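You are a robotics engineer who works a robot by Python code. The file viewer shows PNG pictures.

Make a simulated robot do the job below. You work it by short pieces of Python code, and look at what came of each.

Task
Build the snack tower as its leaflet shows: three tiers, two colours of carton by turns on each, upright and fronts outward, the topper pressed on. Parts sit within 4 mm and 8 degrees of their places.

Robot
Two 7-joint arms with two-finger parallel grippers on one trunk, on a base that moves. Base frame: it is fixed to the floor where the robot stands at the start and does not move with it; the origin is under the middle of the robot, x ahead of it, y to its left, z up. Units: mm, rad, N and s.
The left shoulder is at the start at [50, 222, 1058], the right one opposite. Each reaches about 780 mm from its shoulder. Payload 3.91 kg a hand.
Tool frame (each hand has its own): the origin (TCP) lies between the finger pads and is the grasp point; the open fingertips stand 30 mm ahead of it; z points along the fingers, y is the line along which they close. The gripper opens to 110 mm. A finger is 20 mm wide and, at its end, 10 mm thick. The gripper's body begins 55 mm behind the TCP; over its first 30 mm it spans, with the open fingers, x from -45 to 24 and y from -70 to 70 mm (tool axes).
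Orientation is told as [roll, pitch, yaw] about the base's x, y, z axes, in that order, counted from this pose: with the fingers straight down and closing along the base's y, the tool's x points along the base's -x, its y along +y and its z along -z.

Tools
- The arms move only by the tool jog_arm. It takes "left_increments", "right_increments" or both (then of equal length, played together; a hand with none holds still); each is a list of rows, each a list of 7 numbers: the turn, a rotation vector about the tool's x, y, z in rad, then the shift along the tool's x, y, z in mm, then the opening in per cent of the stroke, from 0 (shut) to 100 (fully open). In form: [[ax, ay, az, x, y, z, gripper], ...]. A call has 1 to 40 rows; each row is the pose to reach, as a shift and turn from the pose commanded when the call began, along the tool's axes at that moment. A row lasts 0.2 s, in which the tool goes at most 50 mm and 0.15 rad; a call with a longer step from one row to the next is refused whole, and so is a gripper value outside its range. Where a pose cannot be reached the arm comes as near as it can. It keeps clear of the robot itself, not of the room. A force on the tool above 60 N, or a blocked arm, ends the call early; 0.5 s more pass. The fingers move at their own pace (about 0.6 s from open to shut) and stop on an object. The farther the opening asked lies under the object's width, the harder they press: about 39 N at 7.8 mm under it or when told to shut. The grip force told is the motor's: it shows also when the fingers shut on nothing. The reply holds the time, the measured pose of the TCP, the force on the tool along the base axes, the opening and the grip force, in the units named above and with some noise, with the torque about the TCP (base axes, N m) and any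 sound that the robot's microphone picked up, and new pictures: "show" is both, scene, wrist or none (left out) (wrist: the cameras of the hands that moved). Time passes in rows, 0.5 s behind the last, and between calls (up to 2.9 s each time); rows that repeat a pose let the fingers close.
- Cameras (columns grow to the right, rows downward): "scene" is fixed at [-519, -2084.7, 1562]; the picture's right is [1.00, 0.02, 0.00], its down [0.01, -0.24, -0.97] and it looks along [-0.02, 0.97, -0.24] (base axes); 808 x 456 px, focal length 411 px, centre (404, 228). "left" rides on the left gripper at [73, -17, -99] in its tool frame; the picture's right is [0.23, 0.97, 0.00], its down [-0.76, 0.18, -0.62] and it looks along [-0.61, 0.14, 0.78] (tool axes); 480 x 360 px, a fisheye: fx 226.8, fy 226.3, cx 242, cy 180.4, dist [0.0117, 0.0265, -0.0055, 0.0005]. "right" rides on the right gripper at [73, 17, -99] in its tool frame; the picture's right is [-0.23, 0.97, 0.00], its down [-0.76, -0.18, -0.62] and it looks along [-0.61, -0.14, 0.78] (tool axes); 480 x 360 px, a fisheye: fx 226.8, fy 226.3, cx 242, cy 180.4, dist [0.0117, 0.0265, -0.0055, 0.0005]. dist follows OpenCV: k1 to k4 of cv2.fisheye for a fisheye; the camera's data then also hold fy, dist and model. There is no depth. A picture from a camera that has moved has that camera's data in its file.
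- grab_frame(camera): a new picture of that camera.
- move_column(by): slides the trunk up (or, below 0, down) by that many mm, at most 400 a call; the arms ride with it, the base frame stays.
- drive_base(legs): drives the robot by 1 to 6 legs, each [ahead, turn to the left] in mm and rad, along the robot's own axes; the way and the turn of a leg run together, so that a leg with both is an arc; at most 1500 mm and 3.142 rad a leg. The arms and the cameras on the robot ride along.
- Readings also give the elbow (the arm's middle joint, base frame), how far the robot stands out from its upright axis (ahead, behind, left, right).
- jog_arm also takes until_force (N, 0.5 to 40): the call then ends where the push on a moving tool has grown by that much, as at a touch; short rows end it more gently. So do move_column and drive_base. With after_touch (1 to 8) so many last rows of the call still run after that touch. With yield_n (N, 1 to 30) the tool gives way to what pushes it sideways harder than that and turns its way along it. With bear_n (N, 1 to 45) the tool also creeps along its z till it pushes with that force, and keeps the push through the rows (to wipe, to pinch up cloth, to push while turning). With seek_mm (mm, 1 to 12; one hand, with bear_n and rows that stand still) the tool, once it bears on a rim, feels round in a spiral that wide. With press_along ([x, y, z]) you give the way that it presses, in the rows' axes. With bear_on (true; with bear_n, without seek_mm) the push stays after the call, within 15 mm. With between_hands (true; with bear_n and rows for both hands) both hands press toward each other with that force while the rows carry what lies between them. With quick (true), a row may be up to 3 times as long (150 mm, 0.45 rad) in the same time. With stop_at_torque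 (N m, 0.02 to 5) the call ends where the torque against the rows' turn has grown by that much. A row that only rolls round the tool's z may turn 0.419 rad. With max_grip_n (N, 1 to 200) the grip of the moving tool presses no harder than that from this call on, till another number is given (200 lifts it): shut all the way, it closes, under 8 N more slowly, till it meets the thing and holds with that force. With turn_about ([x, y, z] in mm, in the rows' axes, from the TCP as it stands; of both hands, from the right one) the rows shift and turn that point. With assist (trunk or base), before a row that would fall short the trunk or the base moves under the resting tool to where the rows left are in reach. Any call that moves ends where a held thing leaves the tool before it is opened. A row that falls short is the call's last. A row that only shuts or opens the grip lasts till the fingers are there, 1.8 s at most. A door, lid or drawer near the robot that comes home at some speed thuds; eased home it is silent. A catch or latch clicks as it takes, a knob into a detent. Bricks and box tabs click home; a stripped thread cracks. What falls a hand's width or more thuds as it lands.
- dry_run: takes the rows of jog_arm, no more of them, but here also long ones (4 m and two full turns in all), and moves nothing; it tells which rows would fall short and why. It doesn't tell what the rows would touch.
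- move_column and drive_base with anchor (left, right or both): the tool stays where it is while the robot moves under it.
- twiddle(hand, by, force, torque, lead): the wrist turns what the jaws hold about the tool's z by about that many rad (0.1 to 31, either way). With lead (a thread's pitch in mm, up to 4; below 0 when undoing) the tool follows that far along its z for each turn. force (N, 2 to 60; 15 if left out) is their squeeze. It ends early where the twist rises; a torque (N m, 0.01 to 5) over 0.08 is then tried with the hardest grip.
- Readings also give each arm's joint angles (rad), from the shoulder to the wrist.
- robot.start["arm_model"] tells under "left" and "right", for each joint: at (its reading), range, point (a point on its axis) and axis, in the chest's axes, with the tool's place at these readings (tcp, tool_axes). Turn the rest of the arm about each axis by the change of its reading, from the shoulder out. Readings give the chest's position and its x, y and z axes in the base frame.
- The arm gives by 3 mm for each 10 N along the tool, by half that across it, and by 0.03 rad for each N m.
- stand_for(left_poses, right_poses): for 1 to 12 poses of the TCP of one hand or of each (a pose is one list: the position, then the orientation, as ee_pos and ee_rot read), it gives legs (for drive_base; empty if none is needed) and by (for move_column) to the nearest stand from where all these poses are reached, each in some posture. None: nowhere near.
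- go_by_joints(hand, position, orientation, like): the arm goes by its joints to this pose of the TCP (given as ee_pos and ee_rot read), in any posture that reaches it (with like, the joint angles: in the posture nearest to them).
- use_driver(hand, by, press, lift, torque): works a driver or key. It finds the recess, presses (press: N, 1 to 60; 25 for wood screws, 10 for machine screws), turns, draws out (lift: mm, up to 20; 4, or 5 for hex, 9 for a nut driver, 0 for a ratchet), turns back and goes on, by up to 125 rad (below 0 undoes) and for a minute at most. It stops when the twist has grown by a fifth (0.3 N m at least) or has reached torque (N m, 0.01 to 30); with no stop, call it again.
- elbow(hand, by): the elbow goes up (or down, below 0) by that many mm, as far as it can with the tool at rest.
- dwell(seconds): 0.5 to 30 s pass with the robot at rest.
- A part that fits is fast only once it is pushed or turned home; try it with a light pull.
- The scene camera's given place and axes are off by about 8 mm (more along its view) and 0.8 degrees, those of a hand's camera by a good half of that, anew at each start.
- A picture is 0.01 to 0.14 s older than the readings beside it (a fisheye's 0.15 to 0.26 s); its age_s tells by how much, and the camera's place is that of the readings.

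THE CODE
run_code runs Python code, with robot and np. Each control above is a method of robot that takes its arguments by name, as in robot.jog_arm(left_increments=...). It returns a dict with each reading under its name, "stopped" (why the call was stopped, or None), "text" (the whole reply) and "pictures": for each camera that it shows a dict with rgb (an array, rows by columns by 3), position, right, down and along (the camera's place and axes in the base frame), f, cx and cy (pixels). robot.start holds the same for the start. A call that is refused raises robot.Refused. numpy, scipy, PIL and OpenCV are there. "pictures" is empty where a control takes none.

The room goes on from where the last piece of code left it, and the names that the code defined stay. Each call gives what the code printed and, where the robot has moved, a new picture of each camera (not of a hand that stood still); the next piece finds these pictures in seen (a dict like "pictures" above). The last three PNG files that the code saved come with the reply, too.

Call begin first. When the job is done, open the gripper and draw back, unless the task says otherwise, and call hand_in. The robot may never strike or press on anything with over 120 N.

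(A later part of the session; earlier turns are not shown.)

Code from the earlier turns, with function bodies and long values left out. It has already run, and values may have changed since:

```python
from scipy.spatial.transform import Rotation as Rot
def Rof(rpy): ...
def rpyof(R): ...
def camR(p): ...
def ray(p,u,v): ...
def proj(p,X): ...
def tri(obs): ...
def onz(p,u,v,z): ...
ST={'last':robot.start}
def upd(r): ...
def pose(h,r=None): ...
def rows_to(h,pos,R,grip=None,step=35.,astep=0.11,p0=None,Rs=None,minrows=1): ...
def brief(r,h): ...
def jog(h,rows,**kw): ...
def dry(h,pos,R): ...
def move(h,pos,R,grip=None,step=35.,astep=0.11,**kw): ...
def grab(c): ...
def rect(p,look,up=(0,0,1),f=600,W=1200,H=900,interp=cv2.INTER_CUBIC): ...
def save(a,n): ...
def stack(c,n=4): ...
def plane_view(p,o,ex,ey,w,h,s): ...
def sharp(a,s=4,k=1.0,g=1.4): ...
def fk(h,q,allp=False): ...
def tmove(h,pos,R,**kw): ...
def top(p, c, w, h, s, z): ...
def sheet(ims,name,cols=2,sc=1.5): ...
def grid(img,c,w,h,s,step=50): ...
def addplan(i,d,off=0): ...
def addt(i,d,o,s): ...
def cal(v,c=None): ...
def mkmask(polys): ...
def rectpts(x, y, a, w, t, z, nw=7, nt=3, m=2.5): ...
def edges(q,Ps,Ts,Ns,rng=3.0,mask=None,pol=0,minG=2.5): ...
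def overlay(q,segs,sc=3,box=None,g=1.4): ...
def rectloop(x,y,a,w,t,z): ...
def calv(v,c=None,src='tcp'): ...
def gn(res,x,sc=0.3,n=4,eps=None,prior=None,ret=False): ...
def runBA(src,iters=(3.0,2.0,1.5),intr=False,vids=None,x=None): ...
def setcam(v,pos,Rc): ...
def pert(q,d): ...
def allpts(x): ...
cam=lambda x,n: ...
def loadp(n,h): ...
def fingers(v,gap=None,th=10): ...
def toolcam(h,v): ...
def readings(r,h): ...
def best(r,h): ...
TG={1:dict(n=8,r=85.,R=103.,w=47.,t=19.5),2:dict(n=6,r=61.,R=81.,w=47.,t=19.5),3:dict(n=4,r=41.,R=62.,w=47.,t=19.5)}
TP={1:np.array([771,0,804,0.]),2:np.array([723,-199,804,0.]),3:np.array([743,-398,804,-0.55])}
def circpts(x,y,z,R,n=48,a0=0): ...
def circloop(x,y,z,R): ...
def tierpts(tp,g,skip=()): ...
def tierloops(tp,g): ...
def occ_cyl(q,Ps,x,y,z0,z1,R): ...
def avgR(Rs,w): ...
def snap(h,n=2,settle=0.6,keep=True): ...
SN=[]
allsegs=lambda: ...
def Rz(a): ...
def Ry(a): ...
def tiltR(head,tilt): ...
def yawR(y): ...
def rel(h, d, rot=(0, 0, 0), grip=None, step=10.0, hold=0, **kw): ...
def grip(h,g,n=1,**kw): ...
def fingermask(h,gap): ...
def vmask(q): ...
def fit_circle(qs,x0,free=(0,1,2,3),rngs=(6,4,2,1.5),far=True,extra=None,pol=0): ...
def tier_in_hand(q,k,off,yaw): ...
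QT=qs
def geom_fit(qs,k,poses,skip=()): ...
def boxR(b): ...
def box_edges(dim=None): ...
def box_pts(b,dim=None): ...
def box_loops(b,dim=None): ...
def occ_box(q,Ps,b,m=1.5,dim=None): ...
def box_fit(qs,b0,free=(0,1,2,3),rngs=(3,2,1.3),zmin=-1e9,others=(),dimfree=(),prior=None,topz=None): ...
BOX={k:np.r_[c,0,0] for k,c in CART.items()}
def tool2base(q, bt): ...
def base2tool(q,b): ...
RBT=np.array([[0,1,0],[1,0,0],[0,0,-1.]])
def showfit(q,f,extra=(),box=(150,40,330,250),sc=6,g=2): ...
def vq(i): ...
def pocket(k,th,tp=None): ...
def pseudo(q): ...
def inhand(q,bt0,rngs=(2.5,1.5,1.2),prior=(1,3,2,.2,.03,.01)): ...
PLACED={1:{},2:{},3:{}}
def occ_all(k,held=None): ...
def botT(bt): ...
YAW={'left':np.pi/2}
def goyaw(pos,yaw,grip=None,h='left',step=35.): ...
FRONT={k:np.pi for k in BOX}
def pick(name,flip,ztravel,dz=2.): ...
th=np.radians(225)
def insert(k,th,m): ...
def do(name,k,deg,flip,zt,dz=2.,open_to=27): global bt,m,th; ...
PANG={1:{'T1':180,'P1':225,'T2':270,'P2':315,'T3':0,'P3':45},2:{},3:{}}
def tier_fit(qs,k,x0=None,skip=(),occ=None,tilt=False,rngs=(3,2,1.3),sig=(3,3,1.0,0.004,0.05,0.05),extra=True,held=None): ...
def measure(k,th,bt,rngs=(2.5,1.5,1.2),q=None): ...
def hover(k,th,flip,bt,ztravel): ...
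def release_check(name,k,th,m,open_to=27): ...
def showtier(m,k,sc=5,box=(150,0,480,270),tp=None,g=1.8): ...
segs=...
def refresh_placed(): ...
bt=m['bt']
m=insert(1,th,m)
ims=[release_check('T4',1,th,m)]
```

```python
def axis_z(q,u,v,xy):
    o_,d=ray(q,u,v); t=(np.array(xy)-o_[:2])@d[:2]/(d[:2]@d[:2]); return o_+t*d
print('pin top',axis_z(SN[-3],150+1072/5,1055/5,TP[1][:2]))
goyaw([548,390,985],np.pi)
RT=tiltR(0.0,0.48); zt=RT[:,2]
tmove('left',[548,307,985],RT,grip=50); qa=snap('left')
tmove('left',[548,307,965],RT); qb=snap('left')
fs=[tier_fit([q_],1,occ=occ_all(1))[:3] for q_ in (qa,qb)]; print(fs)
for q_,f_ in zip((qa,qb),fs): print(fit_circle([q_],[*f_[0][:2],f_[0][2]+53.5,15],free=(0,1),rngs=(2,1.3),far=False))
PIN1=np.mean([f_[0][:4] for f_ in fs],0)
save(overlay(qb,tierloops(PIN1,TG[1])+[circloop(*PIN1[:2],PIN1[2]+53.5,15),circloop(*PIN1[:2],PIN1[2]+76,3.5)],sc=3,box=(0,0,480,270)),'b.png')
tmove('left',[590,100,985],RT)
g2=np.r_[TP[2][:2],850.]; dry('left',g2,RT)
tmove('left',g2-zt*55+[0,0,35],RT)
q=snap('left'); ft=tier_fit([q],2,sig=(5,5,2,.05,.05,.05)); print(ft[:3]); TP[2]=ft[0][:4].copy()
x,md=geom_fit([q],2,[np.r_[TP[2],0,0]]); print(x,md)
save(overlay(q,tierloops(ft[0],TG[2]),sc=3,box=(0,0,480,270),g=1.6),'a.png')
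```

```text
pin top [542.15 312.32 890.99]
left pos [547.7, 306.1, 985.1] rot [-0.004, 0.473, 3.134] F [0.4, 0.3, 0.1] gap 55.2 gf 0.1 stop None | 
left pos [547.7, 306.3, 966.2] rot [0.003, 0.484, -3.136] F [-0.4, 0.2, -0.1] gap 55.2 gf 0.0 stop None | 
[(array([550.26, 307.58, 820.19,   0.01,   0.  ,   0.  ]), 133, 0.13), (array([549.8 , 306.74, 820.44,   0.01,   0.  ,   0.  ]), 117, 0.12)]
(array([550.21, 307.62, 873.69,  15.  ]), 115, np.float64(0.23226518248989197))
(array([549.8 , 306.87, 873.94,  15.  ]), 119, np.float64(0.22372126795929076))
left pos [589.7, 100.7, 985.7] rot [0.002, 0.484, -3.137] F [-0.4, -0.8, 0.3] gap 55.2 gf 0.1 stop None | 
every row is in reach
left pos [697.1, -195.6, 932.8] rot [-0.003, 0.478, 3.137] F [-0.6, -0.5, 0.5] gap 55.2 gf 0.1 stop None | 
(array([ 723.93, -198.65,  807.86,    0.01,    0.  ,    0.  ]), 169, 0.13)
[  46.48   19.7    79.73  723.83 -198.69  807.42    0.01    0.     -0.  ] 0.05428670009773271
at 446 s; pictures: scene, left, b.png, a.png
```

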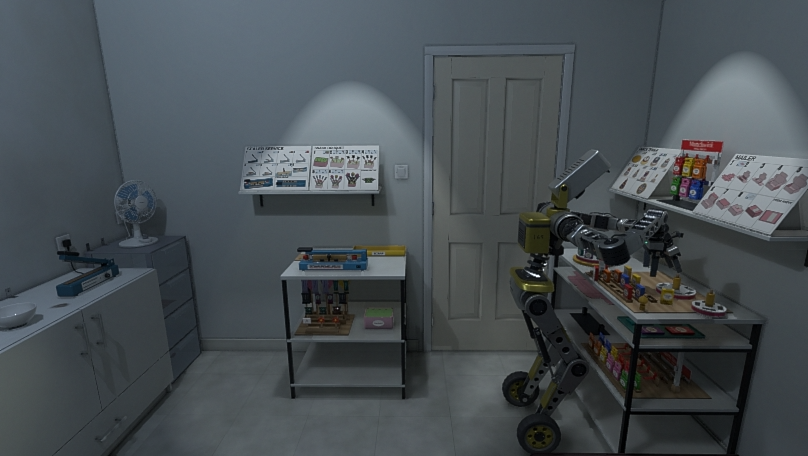

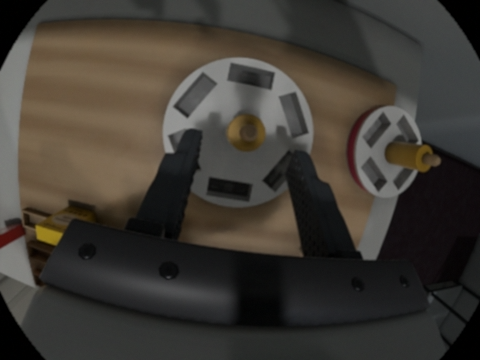

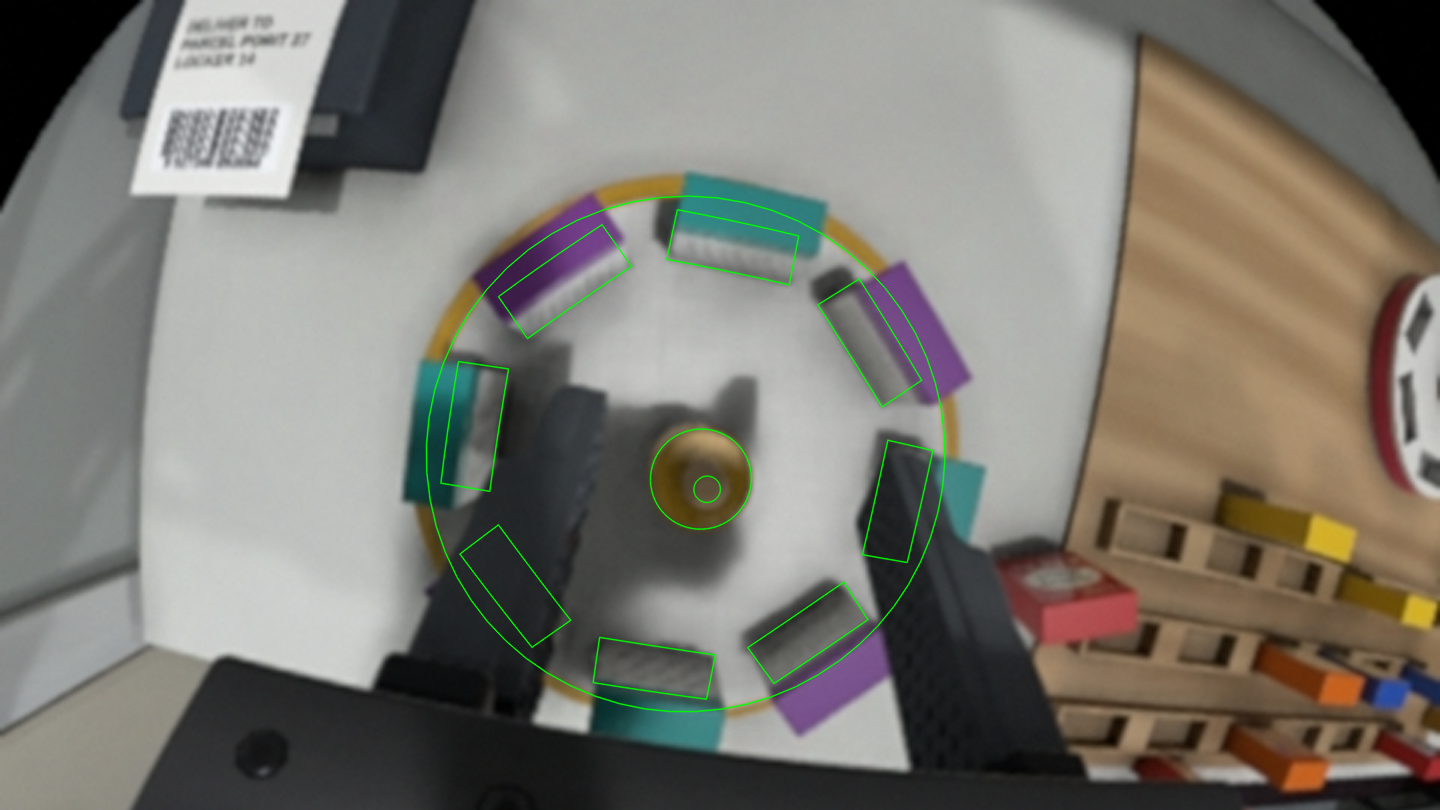

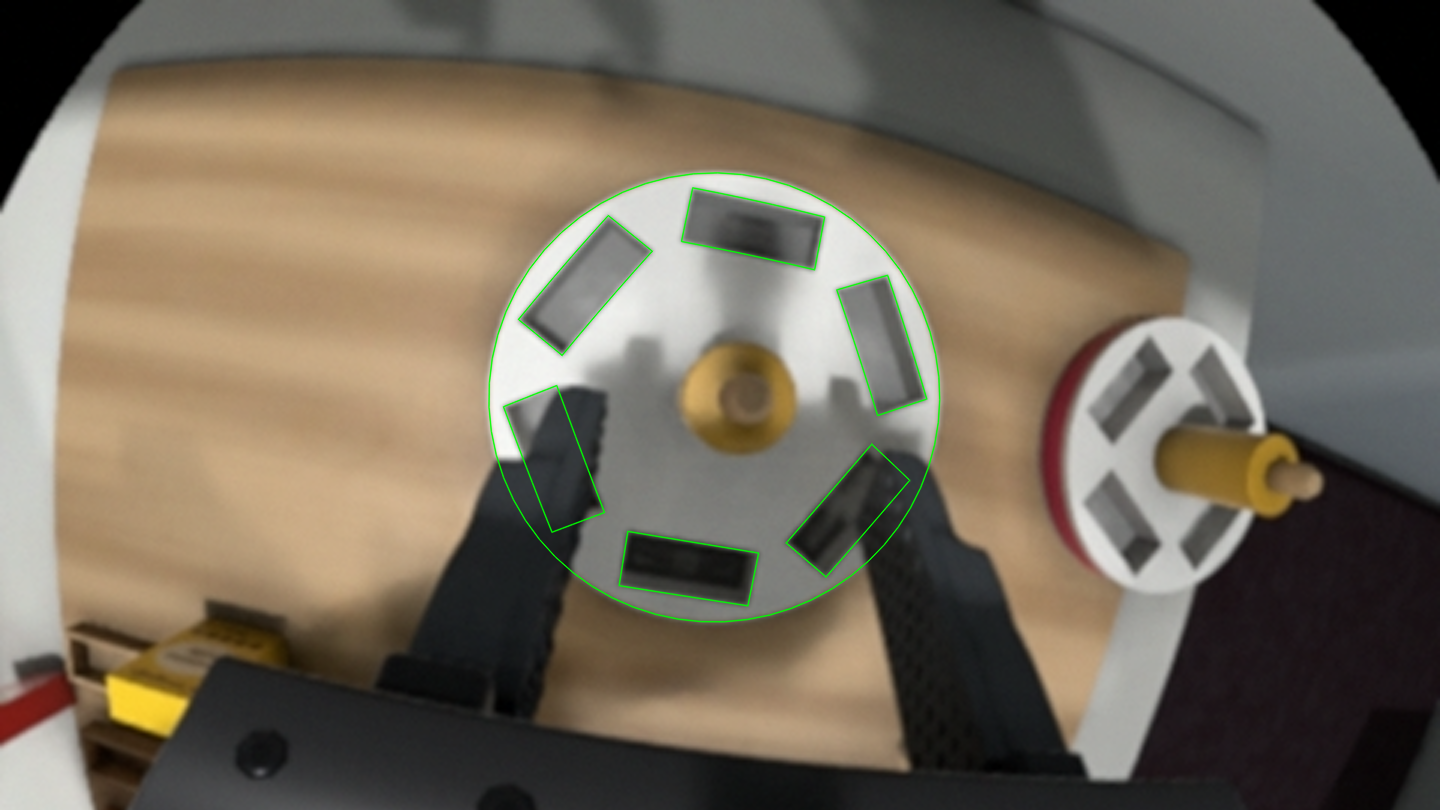

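```python
TG[2].update(w=46.5,t=19.7,R=79.7); TG[3].update(w=46.5,t=19.7)
def grab_tier(k,RT,zg=850.,h='left'):
    zt=RT[:,2]; g=np.r_[TP[k][:2],zg]
    tmove(h,g-zt*20+[0,0,18],RT)
    q=snap(h); f2=tier_fit([q],k,sig=(5,5,2,.05,.05,.05)); e=np.r_[f2[0][:2],zg]-q['tcp']; print(f2[:3],e)
    r=rel(h,e,step=4,until_force=4); brief(r,h); assert r['stopped'] is None
    r=grip(h,0,max_grip_n=45); brief(r,h); assert 27<r[h+'_finger_gap']<31
    r=rel(h,[0,0,15],step=3); assert r['stopped'] is None
    q=snap(h); f3=tier_fit([q],k,x0=f2[0][:4]+[0,0,15,0],tilt=True,rngs=(5,3,2,1.3),sig=(5,5,5,.05,.05,.05),extra=False); print(f3[:3],q['F'],'off',f3[0][:3]-q['tcp'],f3[0][3:]*1000)
    return f3[0][:3]-q['tcp'],f3[0][3]
off2,yw2=grab_tier(2,RT)
tmove('left',[715,-190,950],RT,step=15)
tmove('left',[600,50,992],RT,step=20)
tmove('left',[PIN1[0]-off2[0],PIN1[1]-off2[1],992],RT,step=20)
def tier_in_hand(q,k,off,yaw): return tier_fit([q],k,x0=np.r_[q['tcp']+off,yaw],tilt=True,rngs=(3,2,1.3),sig=(5,5,5,.05,.05,.05),extra=False)
def occ_tier(f,k): 
    o1=occ_all(k)
    return lambda q,Ps: o1(q,Ps)|occ_cyl(q,Ps,f[0],f[1],f[2]-26,f[2],TG[k]['R']+3)
q=snap('left'); f4=tier_in_hand(q,2,off2,yw2); print(f4[:3],'off',f4[0][:3]-q['tcp'],f4[0][3:]*1000)
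save(overlay(q,tierloops(f4[0],TG[2])+[circloop(*PIN1[:2],794,119)]+[rectloop(c[0],c[1],c[3],44.6,17.7,c[2]) for c in PLACED[1].values()],sc=3,box=(0,0,480,270),g=1.6),'a.png')
```

```text
left pos [715.7, -199.3, 883.4] rot [-0.006, 0.481, -3.14] F [0.5, -0.3, 0.8] gap 55.2 gf 0.0 stop None | 
(array([ 724.72, -198.32,  807.66,    0.01,    0.  ,    0.  ]), 155, 0.08) [  8.88   0.73 -33.69]
left pos [722.5, -200.2, 848.6] rot [-0.006, 0.481, -3.14] F [-0.2, 0.1, -0.5] gap 55.2 gf 0.1 stop None | 
left pos [722.3, -199.8, 848.6] rot [-0.005, 0.484, -3.14] F [0.7, -0.4, 2.3] gap 29.0 gf 38.2 stop None | 
(array([ 723.82, -200.3 ,  821.4 ,    0.01,   -0.  ,   -0.  ]), 120, 0.1) [-0.11, 0.19, -0.7] off [  0.72  -0.24 -42.07] [ 7.22 -3.92 -0.28]
left pos [714.0, -191.5, 950.4] rot [-0.002, 0.477, 3.136] F [-0.1, 0.7, -0.3] gap 29.0 gf 38.6 stop None | 
left pos [600.6, 50.1, 991.0] rot [0.0, 0.478, -3.138] F [-0.3, -0.4, -0.8] gap 29.0 gf 38.5 stop None | 
left pos [551.7, 306.8, 991.2] rot [-0.001, 0.479, -3.137] F [0.2, -0.9, -0.3] gap 29.0 gf 39.0 stop None | 
(array([551.18, 307.42, 948.62,   0.01,  -0.  ,   0.01]), 102, 0.13) off [  0.53  -0.19 -42.08] [ 5.89 -4.36  7.19]
at 462 s; pictures: scene, left, a.png
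```

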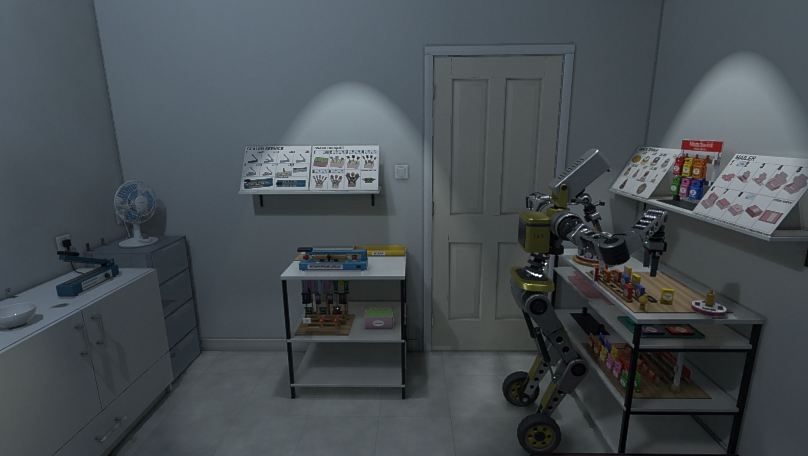

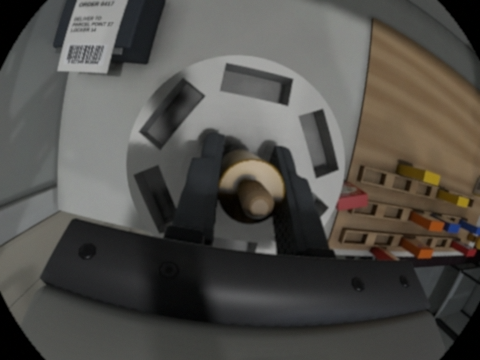

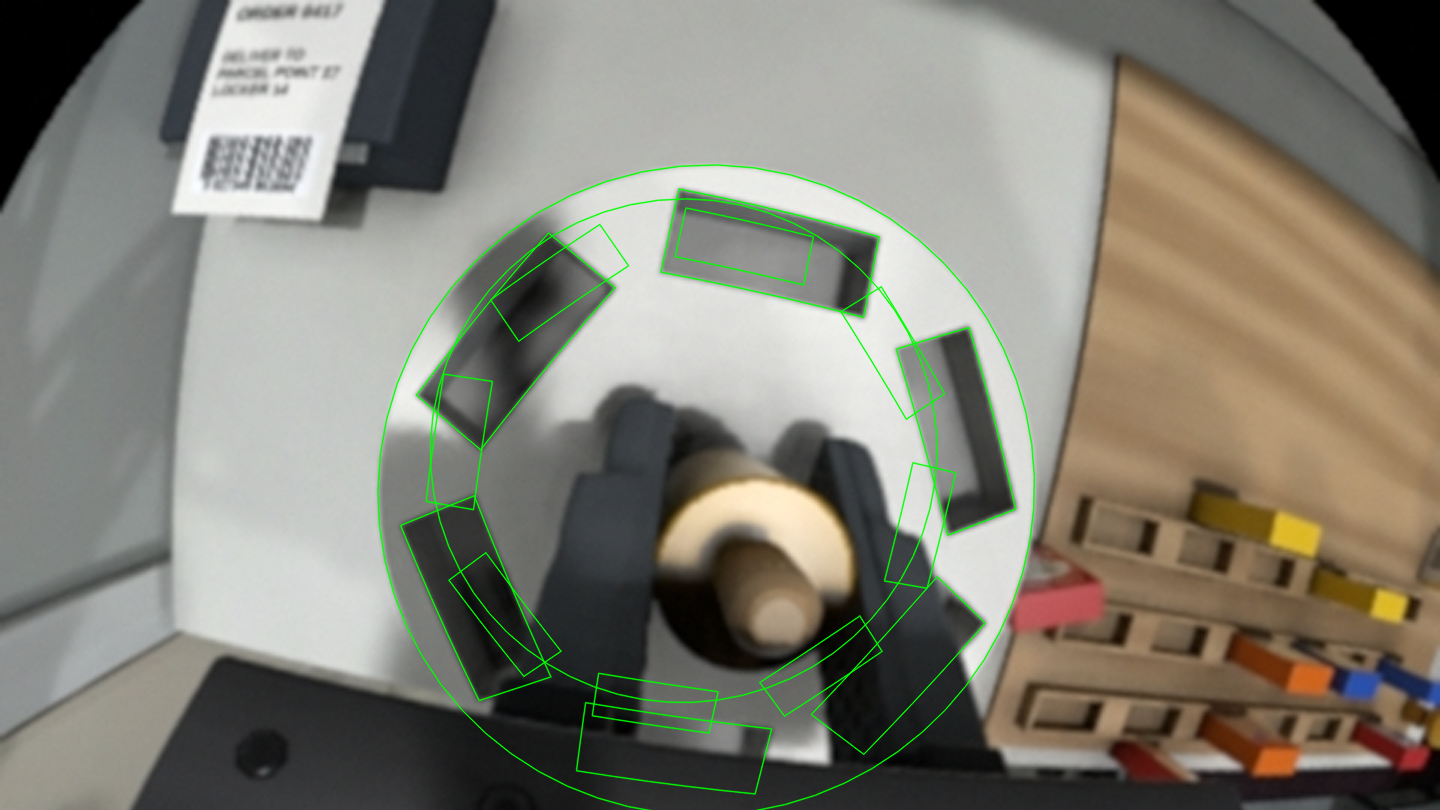

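```python
def seat_tier(k,off,yaw,pin,zseat,f4):
    r=rel('left',[pin[0]-f4[0][0],pin[1]-f4[0][1],zseat+27-f4[0][2]],rot=[0,0,pin[3]-f4[0][3]],step=5,until_force=4); assert r['stopped'] is None
    for it in range(3):
        q=snap('left'); f4=tier_in_hand(q,k,off,pin[3]); e=pin[:2]-f4[0][:2]; print(f4[0][:3],f4[0][3:]*1000,e)
        if np.linalg.norm(e)<0.6: break
        r=rel('left',[e[0]*.8,e[1]*.8,0])
    r=rel('left',[0,0,zseat-4-f4[0][2]],step=1.5,until_force=5); brief(r,'left')
    q=snap('left'); f4=tier_in_hand(q,k,off,pin[3]); print(f4[0][:3],f4[0][3:]*1000,'above seat',f4[0][2]-zseat,q['F'])
    return q,f4
PIN1[3]=0.004
q,f4=seat_tier(2,off2,yw2,PIN1,898.7,f4)
save(overlay(q,tierloops(f4[0],TG[2])+[circloop(*PIN1[:2],794,119)]+[rectloop(c[0],c[1],c[3],44.6,17.7,c[2]) for c in PLACED[1].values()],sc=3,box=(0,0,480,270),g=1.6),'a.png')
```

```text
[549.17 308.02 925.64] [-1.42 -3.84  7.48] [ 0.86 -0.86]
[550.96 307.57 926.48] [-3.63 -2.72  7.76] [-0.93 -0.41]
[550.92 307.58 926.5 ] [-3.52 -2.45  8.2 ] [-0.89 -0.42]
left pos [549.1, 306.5, 957.1] rot [-0.003, 0.48, 3.136] F [0.7, 0.3, -0.6] gap 29.0 gf 38.9 stop stopped in row 11 (left hand): the force on the tool changed by as much as was asked; the commanded pose now lies on the row's line, as far along as the tool got | 
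[548.71 306.57 916.95] [-2.53 -1.17  2.52] above seat 18.254012556023895 [0.21, -0.32, -0.72]
at 470 s; pictures: scene, left, a.png
```

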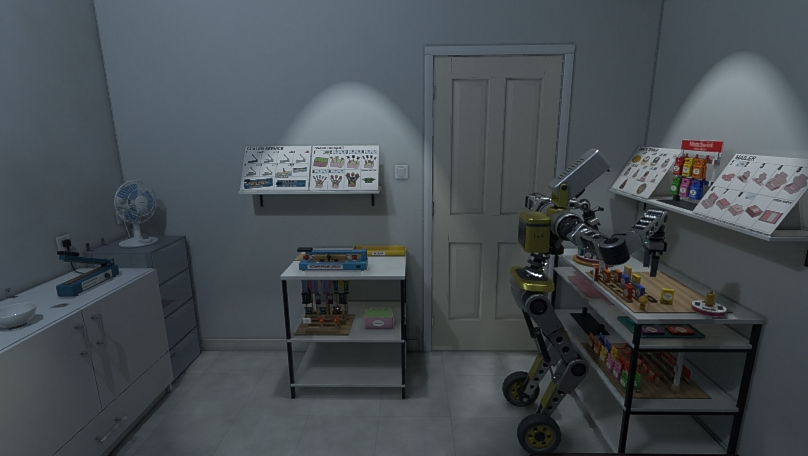

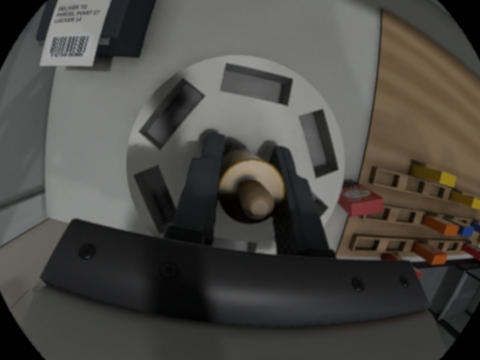

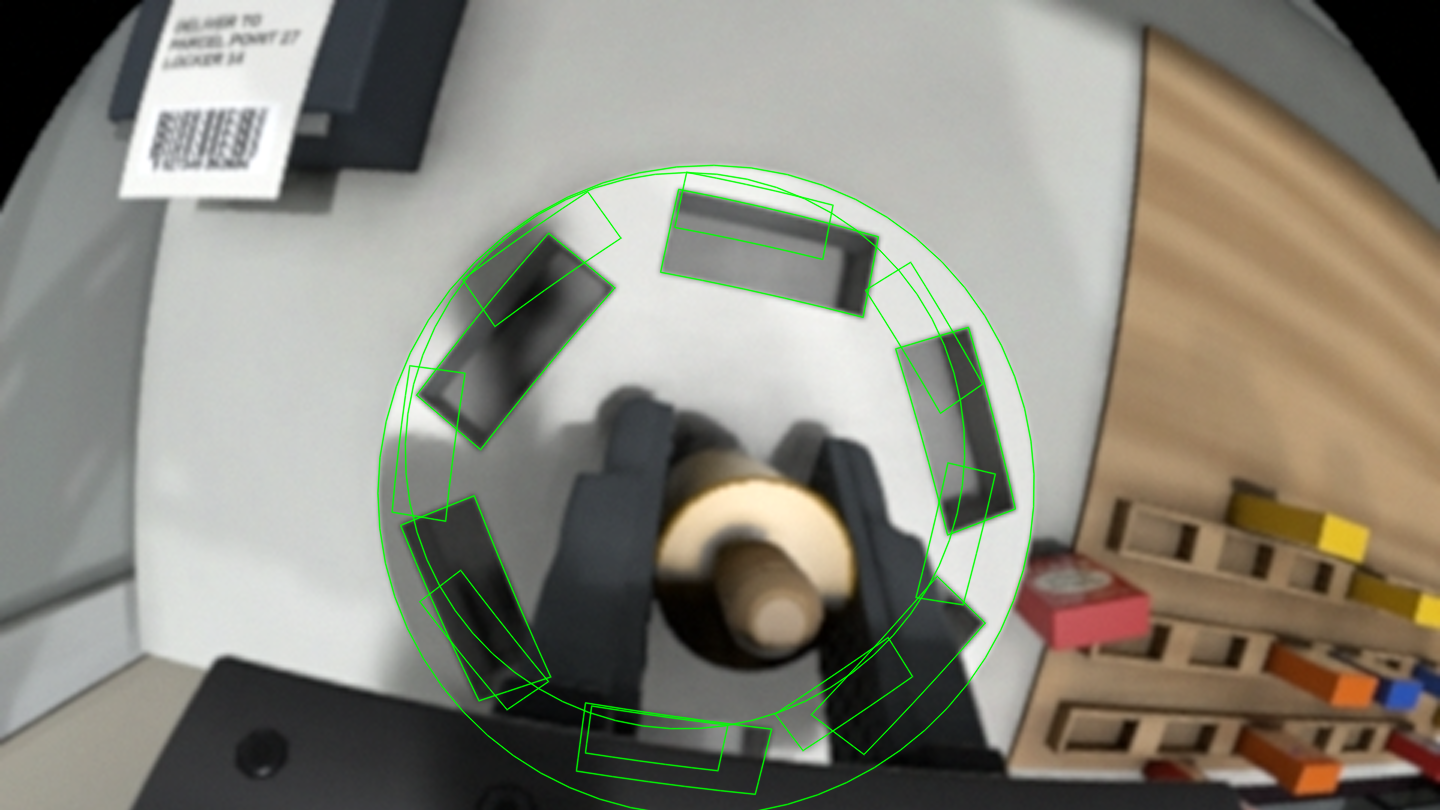

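```python
r=rel('left',[1.2,0.6,0],hold=2); print(r['left_ee_pos'],r['left_mean force'])
r=rel('left',[0,0,-22],step=1.5,until_force=7); brief(r,'left')
q=snap('left'); f4=tier_in_hand(q,2,off2,0); print(f4[0][:3],f4[0][3:]*1000,'above seat',f4[0][2]-898.7,q['F'])
```

```text
[549.5, 306.3, 957.9] [0.12, 0.19, -0.91]
left pos [549.6, 307.8, 941.6] rot [-0.001, 0.481, 3.138] F [-0.1, 0.0, -0.2] gap 29.0 gf 38.7 stop stopped in row 15 (left hand): the force on the tool changed by as much as was asked; the commanded pose now lies on the row's line, as far along as the tool got | 
[550.01 307.06 899.65] [-1.04 -1.49  4.87] above seat 0.9534653133714528 [0.2, -0.19, -0.15]
at 475 s; pictures: scene, left
```

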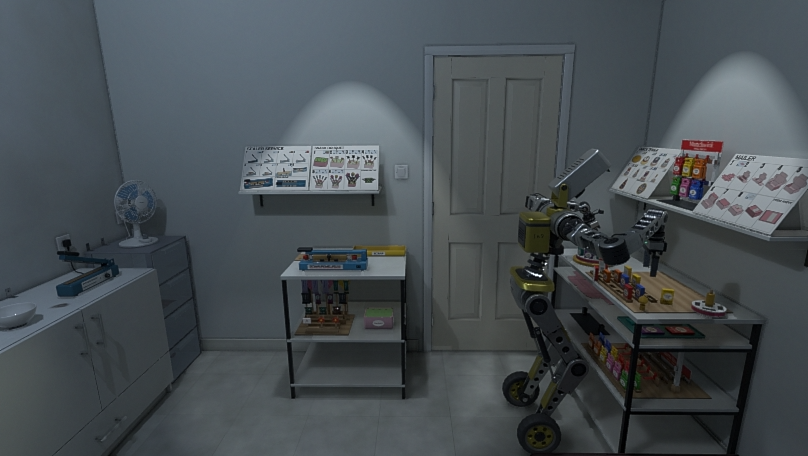

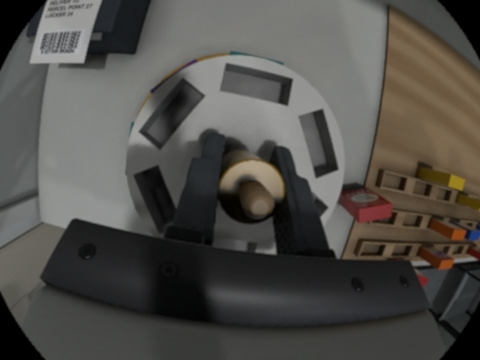

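```python
for i in range(2):
    r=rel('left',[0,0,-2],hold=3); print(r['left_ee_pos'],r['left_mean force'])
r=rel('left',[0,0,3.5],hold=3); print(r['left_ee_pos'],r['left_mean force'])
r=grip('left',50); r=rel('left',-zt*25+[0,0,50],step=12); brief(r,'left')
TP[2]=np.array([549.5,307.2,899.6,0.]); Q2=[snap('left')]
YAW['left']=np.pi
goyaw([545,305,1020],2.6); Q2.append(snap('left'))
goyaw([545,305,1020],1.3); Q2.append(snap('left'))
fs=[tier_fit([q],2,sig=(5,5,2,.05,.05,.05),tilt=True,extra=False) for q in Q2]
for f_ in fs: print(f_[0][:3],f_[0][3:]*1000,f_[1:3])
TP[2]=np.mean([f_[0][:4] for f_ in fs],0)
sheet([overlay(q,tierloops(TP[2],TG[2]),sc=2,box=(0,0,480,260),g=1.3) for q in Q2],'a.png',sc=1)
qs=[vq(i) for i in(2,3,4,5,6,7,9,10)]+QT+Q2[2:]
f=box_fit(qs,[524,135,849,0.45,-0.09,-0.045],free=range(6),rngs=(5,3,2,1.3),prior=[5,5,5,.2,.2,.2,1,1,1]); print(f[:3]); R3fit=f[0][:6]
sheet([overlay(q,box_loops(R3fit),sc=4,g=1.5,box=(lambda c:(int(np.clip(c[0]-60,0,360)),int(np.clip(c[1]-50,0,260)),int(np.clip(c[0]-60,0,360))+120,int(np.clip(c[1]-50,0,260))+100))(proj(q,R3fit[:3]-[0,0,35]))) for q in qs[:12]],'b.png',cols=4,sc=1)
```

```text
[549.3, 307.7, 941.7] [1.16, 0.52, 3.66]
[549.4, 307.7, 941.6] [-0.16, 0.47, 6.74]
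[549.5, 307.7, 941.6] [0.23, 0.19, 2.71]
left pos [536.6, 306.4, 1013.0] rot [0.0, 0.484, 3.135] F [0.4, 0.3, 0.7] gap 55.3 gf 0.0 stop None | 
[550.31 306.7  900.06] [-2.19  3.58  0.75] (127, 0.09)
[548.78 307.19 899.47] [-2.99 -0.98 -1.84] (157, 0.09)
[549.   307.36 899.65] [-1.26 -0.49 -0.35] (147, 0.1)
(array([523.44, 137.16, 849.29,   0.36,  -0.16,  -0.05,  17.7 ,  44.3 ,  69.  ]), 720, 0.31)
at 485 s; pictures: scene, left, a.png, b.png
```

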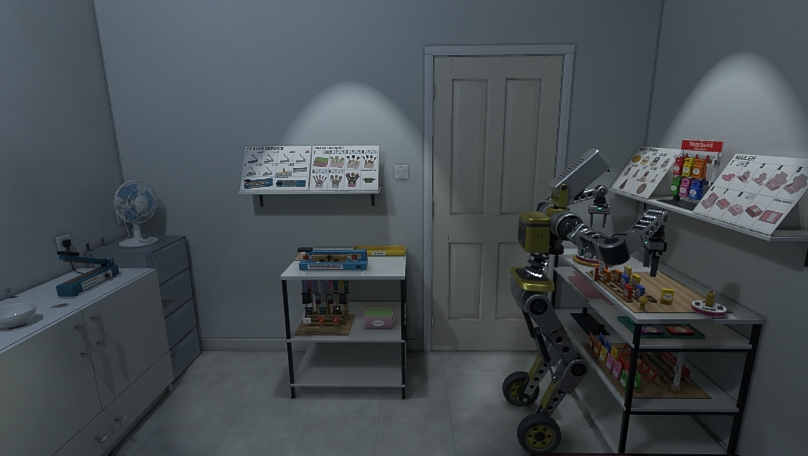

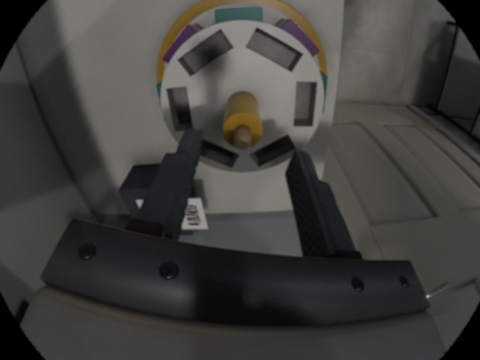

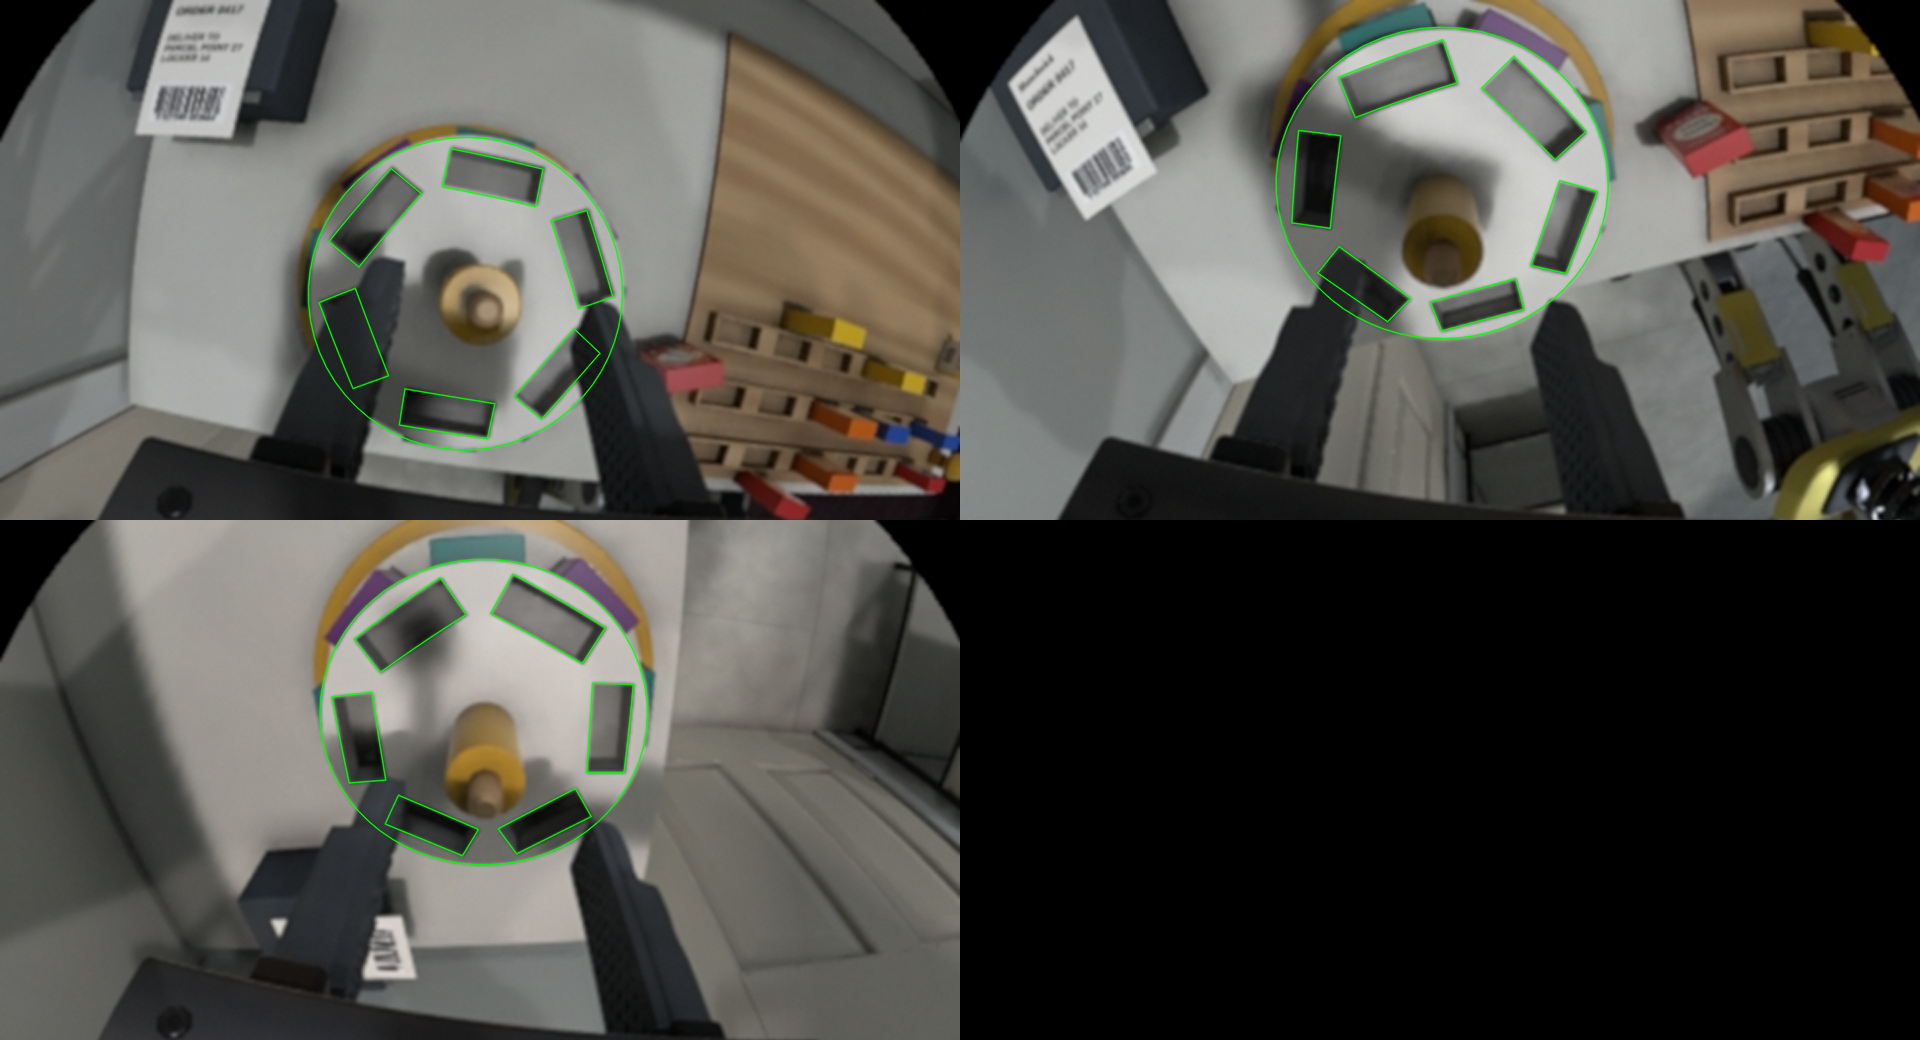

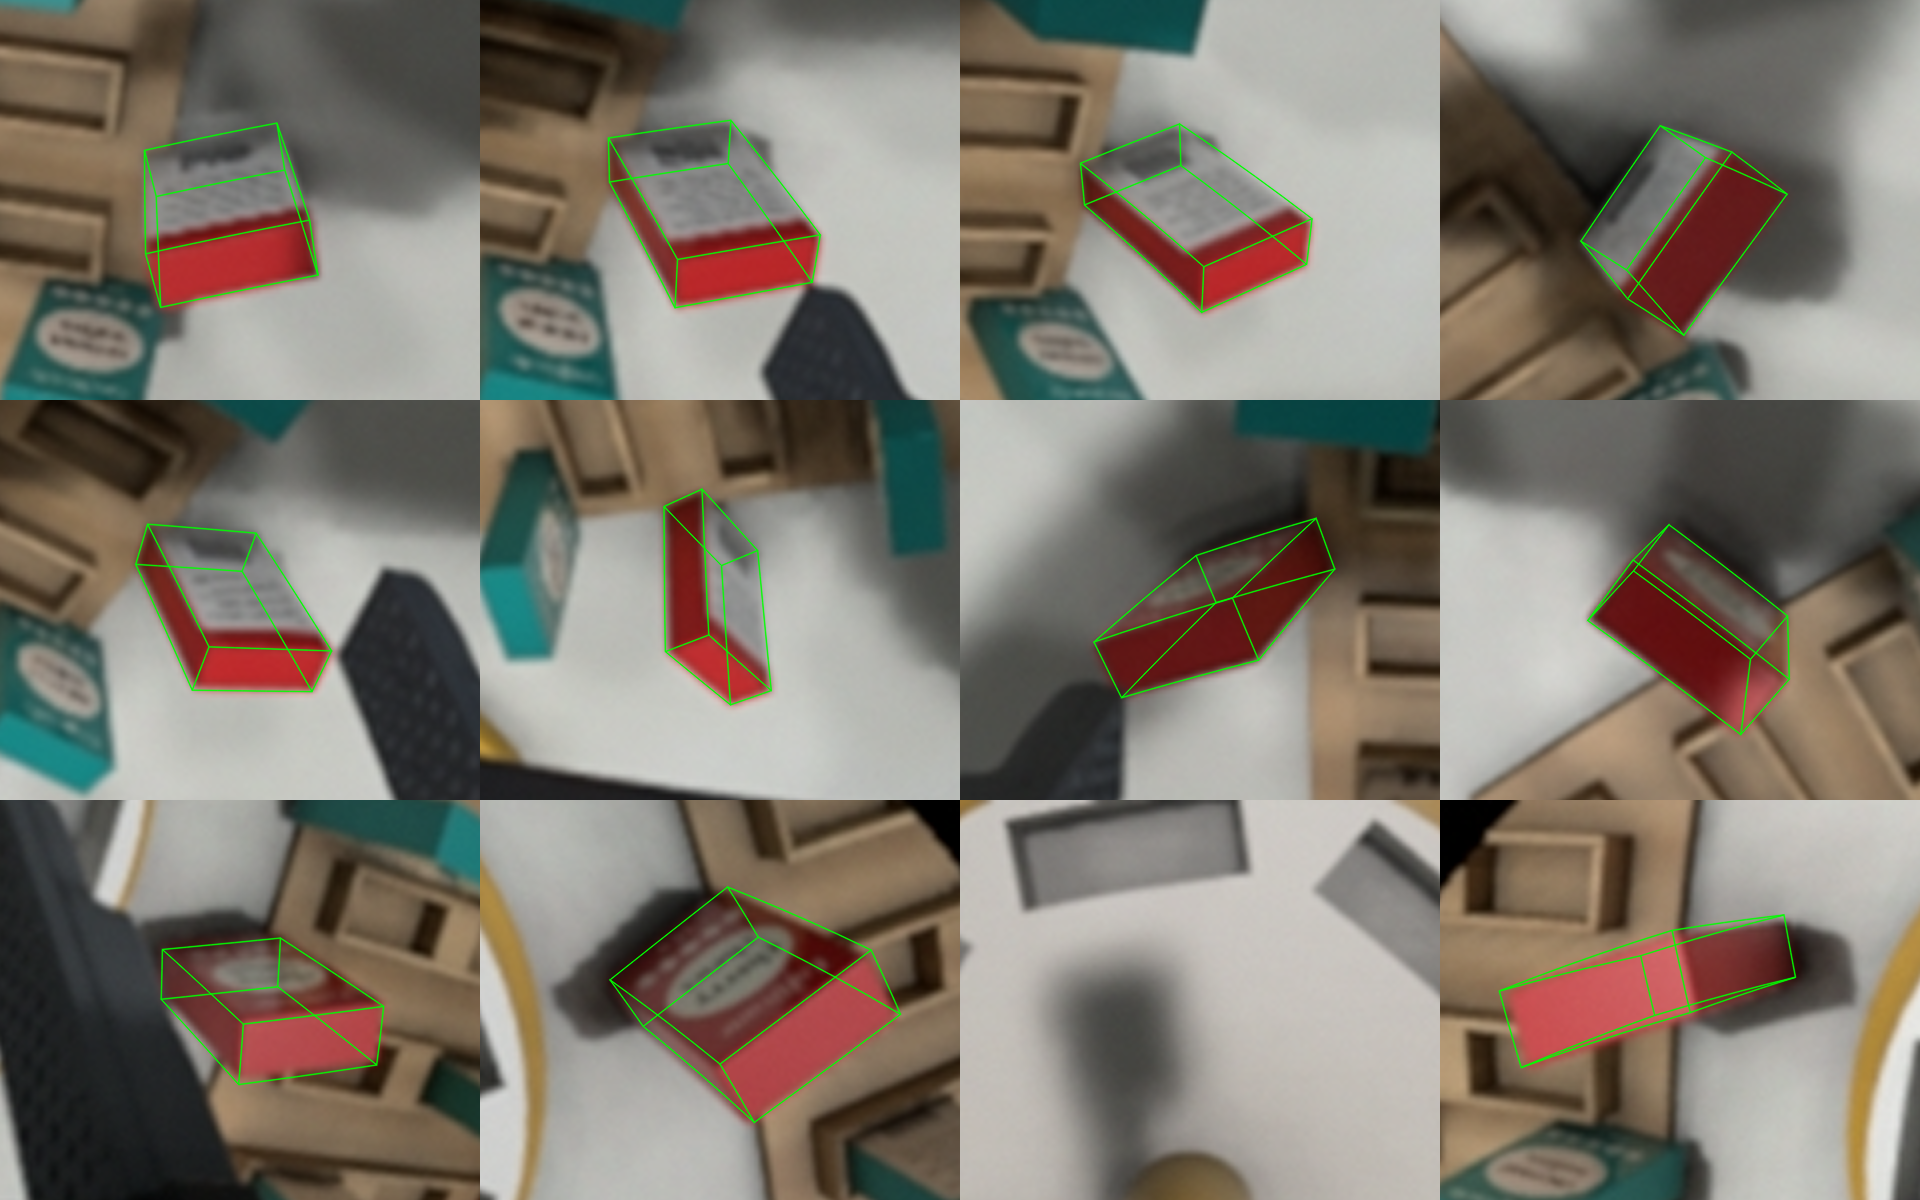

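```python
VIA=np.array([495.,140.])
def shelf_guard(p0,R0_,p1,R1):
    a=Rot.from_matrix(R0_.T@R1).as_rotvec()
    pts=np.array([[97,-17,-80],[97,-17,-125],[90,-40,-100],[90,10,-100],[25,72,-55],[25,-72,-55],[-45,72,-55],[-45,-72,-55],[25,72,-110],[25,-72,-110],[-45,72,-110],[-45,-72,-110]]+[[60*np.cos(t),60*np.sin(t),z] for t in np.arange(8)*np.pi/4 for z in(-150,-190,-240)])
    for s in np.linspace(0,1,12):
        W=(R0_@Rot.from_rotvec(a*s).as_matrix()@pts.T).T+p0+(p1-p0)*s
        bad=(W[:,2]>1150)&(W[:,0]>702)
        if bad.any(): raise RuntimeError('shelf guard %s'%W[bad][0])
def goR(pos,R,grip=None,h='left',step=35.):
    p0,R_=pose(h); shelf_guard(p0,R_,np.array(pos,float),R)
    rows=rows_to(h,pos,R,grip,step,0.13)
    d=robot.dry_run(**{h+'_increments':[[float(x) for x in q] for q in rows]})
    if 'every row is in reach' not in d['text']: raise RuntimeError(d['text'])
    r=jog(h,rows); assert r['stopped'] is None and 'out of reach' not in r['text'], r['text']
    cur=rpyof(R)[2]; YAW[h]=cur+2*np.pi*np.round((YAW[h]-cur)/(2*np.pi)); return r
def goyaw(pos,yaw,grip=None,h='left',step=35.):
    p0,R=pose(h); cur=rpyof(R)[2]; cur=cur+2*np.pi*np.round((YAW[h]-cur)/(2*np.pi)); n=int(max(1,np.ceil(abs(yaw-cur)/2.6)))
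    for i in range(1,n+1):
        y=cur+(yaw-cur)*i/n; r=goR(p0+(np.array(pos,float)-p0)*i/n,yawR(y),grip,h,step); YAW[h]=y
    return r
YAW['right']=-0.3
def wrapyaw(y): return (y+0.3)%(2*np.pi)-0.3
def leave_tower(zt,yaw,grip=None):
    p0,_=pose('left')
    if p0[1]>VIA[1]+20:
        if p0[2]<zt-40: goyaw([p0[0],p0[1],zt-35],YAW['left'])
        goyaw([*VIA,zt-35],yaw,grip=grip)
def pick(name,flip,ztravel,dz=2.,zl=965.):
    b=BOX[name]; yaw=wrapyaw(b[3]+FRONT[name]-np.pi/2+(np.pi if flip else 0))
    leave_tower(ztravel,yaw,34)
    goyaw([b[0],b[1],zl],yaw,grip=34); goyaw([b[0],b[1],b[2]+55],yaw)
    q=snap('left'); f=box_fit([q],b,zmin=800,others=[BOX[j] for j in BOX if j!=name],prior=[3,3,0.6,.05,.05,.05,1,1,1])
    print(name,'seen',f[0][:4]-b[:4],f[1:3]); assert f[1]>25 and f[2]<0.3 and np.linalg.norm(f[0][:2]-b[:2])<4
    e=np.r_[f[0][:2],b[2]+dz]-q['tcp']; ey=((f[0][3]+b[3])/2+FRONT[name]-np.pi/2-rpyof(q['R'])[2]+np.pi/2)%np.pi-np.pi/2
    r=rel('left',[e[0],e[1],-15],rot=[0,0,ey],step=10)
    r=rel('left',[0,0,e[2]+15],step=5,until_force=3.5); assert r['stopped'] is None, r['text']
    r=grip('left',0,max_grip_n=15); assert 16<r['left_finger_gap']<19.5, r['text']
    zg=best(r,'left'); zg=(zg[0][2]+zg[2][2])/2
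    r=rel('left',[0,0,20],step=4); assert r['stopped'] is None
    r=rel('left',[0,0,zl-zg-20],step=20); assert r['stopped'] is None and r['left_finger_gap']>16
    q=snap('left'); bt,f,pq=inhand(q,(np.array([0,0.5,zg-b[2]]),RBT),rngs=(4,2.5,1.5,1.2),prior=(.3,3,1,.2,.01,.003))
    print(' in hand',bt[0],botT(bt),f[1:3],'expected z',round(zg-b[2],1)); return bt
def hover(k,th,flip,bt,ztravel,zh=17):
    pk=pocket(k,th); yaw=wrapyaw(pk[3]+(np.pi/2 if flip else -np.pi/2))
    o=yawR(yaw)@botT(bt); assert ztravel+o[2]>TP[k][2]+76+10
    goyaw([*VIA,ztravel],yaw); goyaw([pk[0]-o[0],pk[1]-o[1],ztravel],yaw); bts=[bt]
    ih=lambda q: inhand(q,bt,rngs=(2.5,1.5,1.2),prior=(.3,3,1,.2,.01,.003))[0]
    q=snap('left'); bts.append(ih(q)); m=measure(k,th,bt,q=q,rngs=(3.5,2.5,1.5,1.2)); assert m['ft'][2]<0.3 and m['ft'][1]>50 and np.linalg.norm(m['e'][:2])<6
    r=rel('left',[m['e'][0],m['e'][1],0]); r=rel('left',[0,0,m['e'][2]+zh],step=5,until_force=3.5); assert r['stopped'] is None, r['text']
    q=snap('left'); bts.append(ih(q)); print(' bottoms',[botT(b) for b in bts])
    bt2=bts[int(np.argsort([botT(b)[0] for b in bts])[1])]
    m=measure(k,th,bt2,q=q,rngs=(3.5,2.5,1.5,1.2)); assert m['ft'][2]<0.3
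    return m
r=upd(robot.move_column(by=50)); print(r['chest position'],r['right_ee_pos'])
b=R3fit; Rb=boxR(b); RR3=Rb@np.array([[0,-1,0],[-1,0,0],[0,0,-1.]]); print(RR3,rpyof(RR3))
goyaw([*VIA,1030],1.93,grip=34)
goR(b[:3]+Rb[:,2]*55,RR3)
q=snap('left'); f=box_fit([q],b,free=range(6),prior=[3,3,1,.03,.02,.02,1,1,1]); print(f[0][:6]-b,f[1:3]); save(showfit(q,f,sc=5,g=1.5),'a.png')
```

```text
[111.1, -159.5, 1181.1] [400.0, -519.3, 1088.1]
[[ 0.34 -0.94  0.05]
 [-0.92 -0.35 -0.16]
 [ 0.17  0.01 -0.99]] [0.01 0.17 1.93]
[-0.76  0.33  0.17 -0.    0.   -0.01] (65, 0.09)
at 490 s; pictures: scene, right, left, a.png
```

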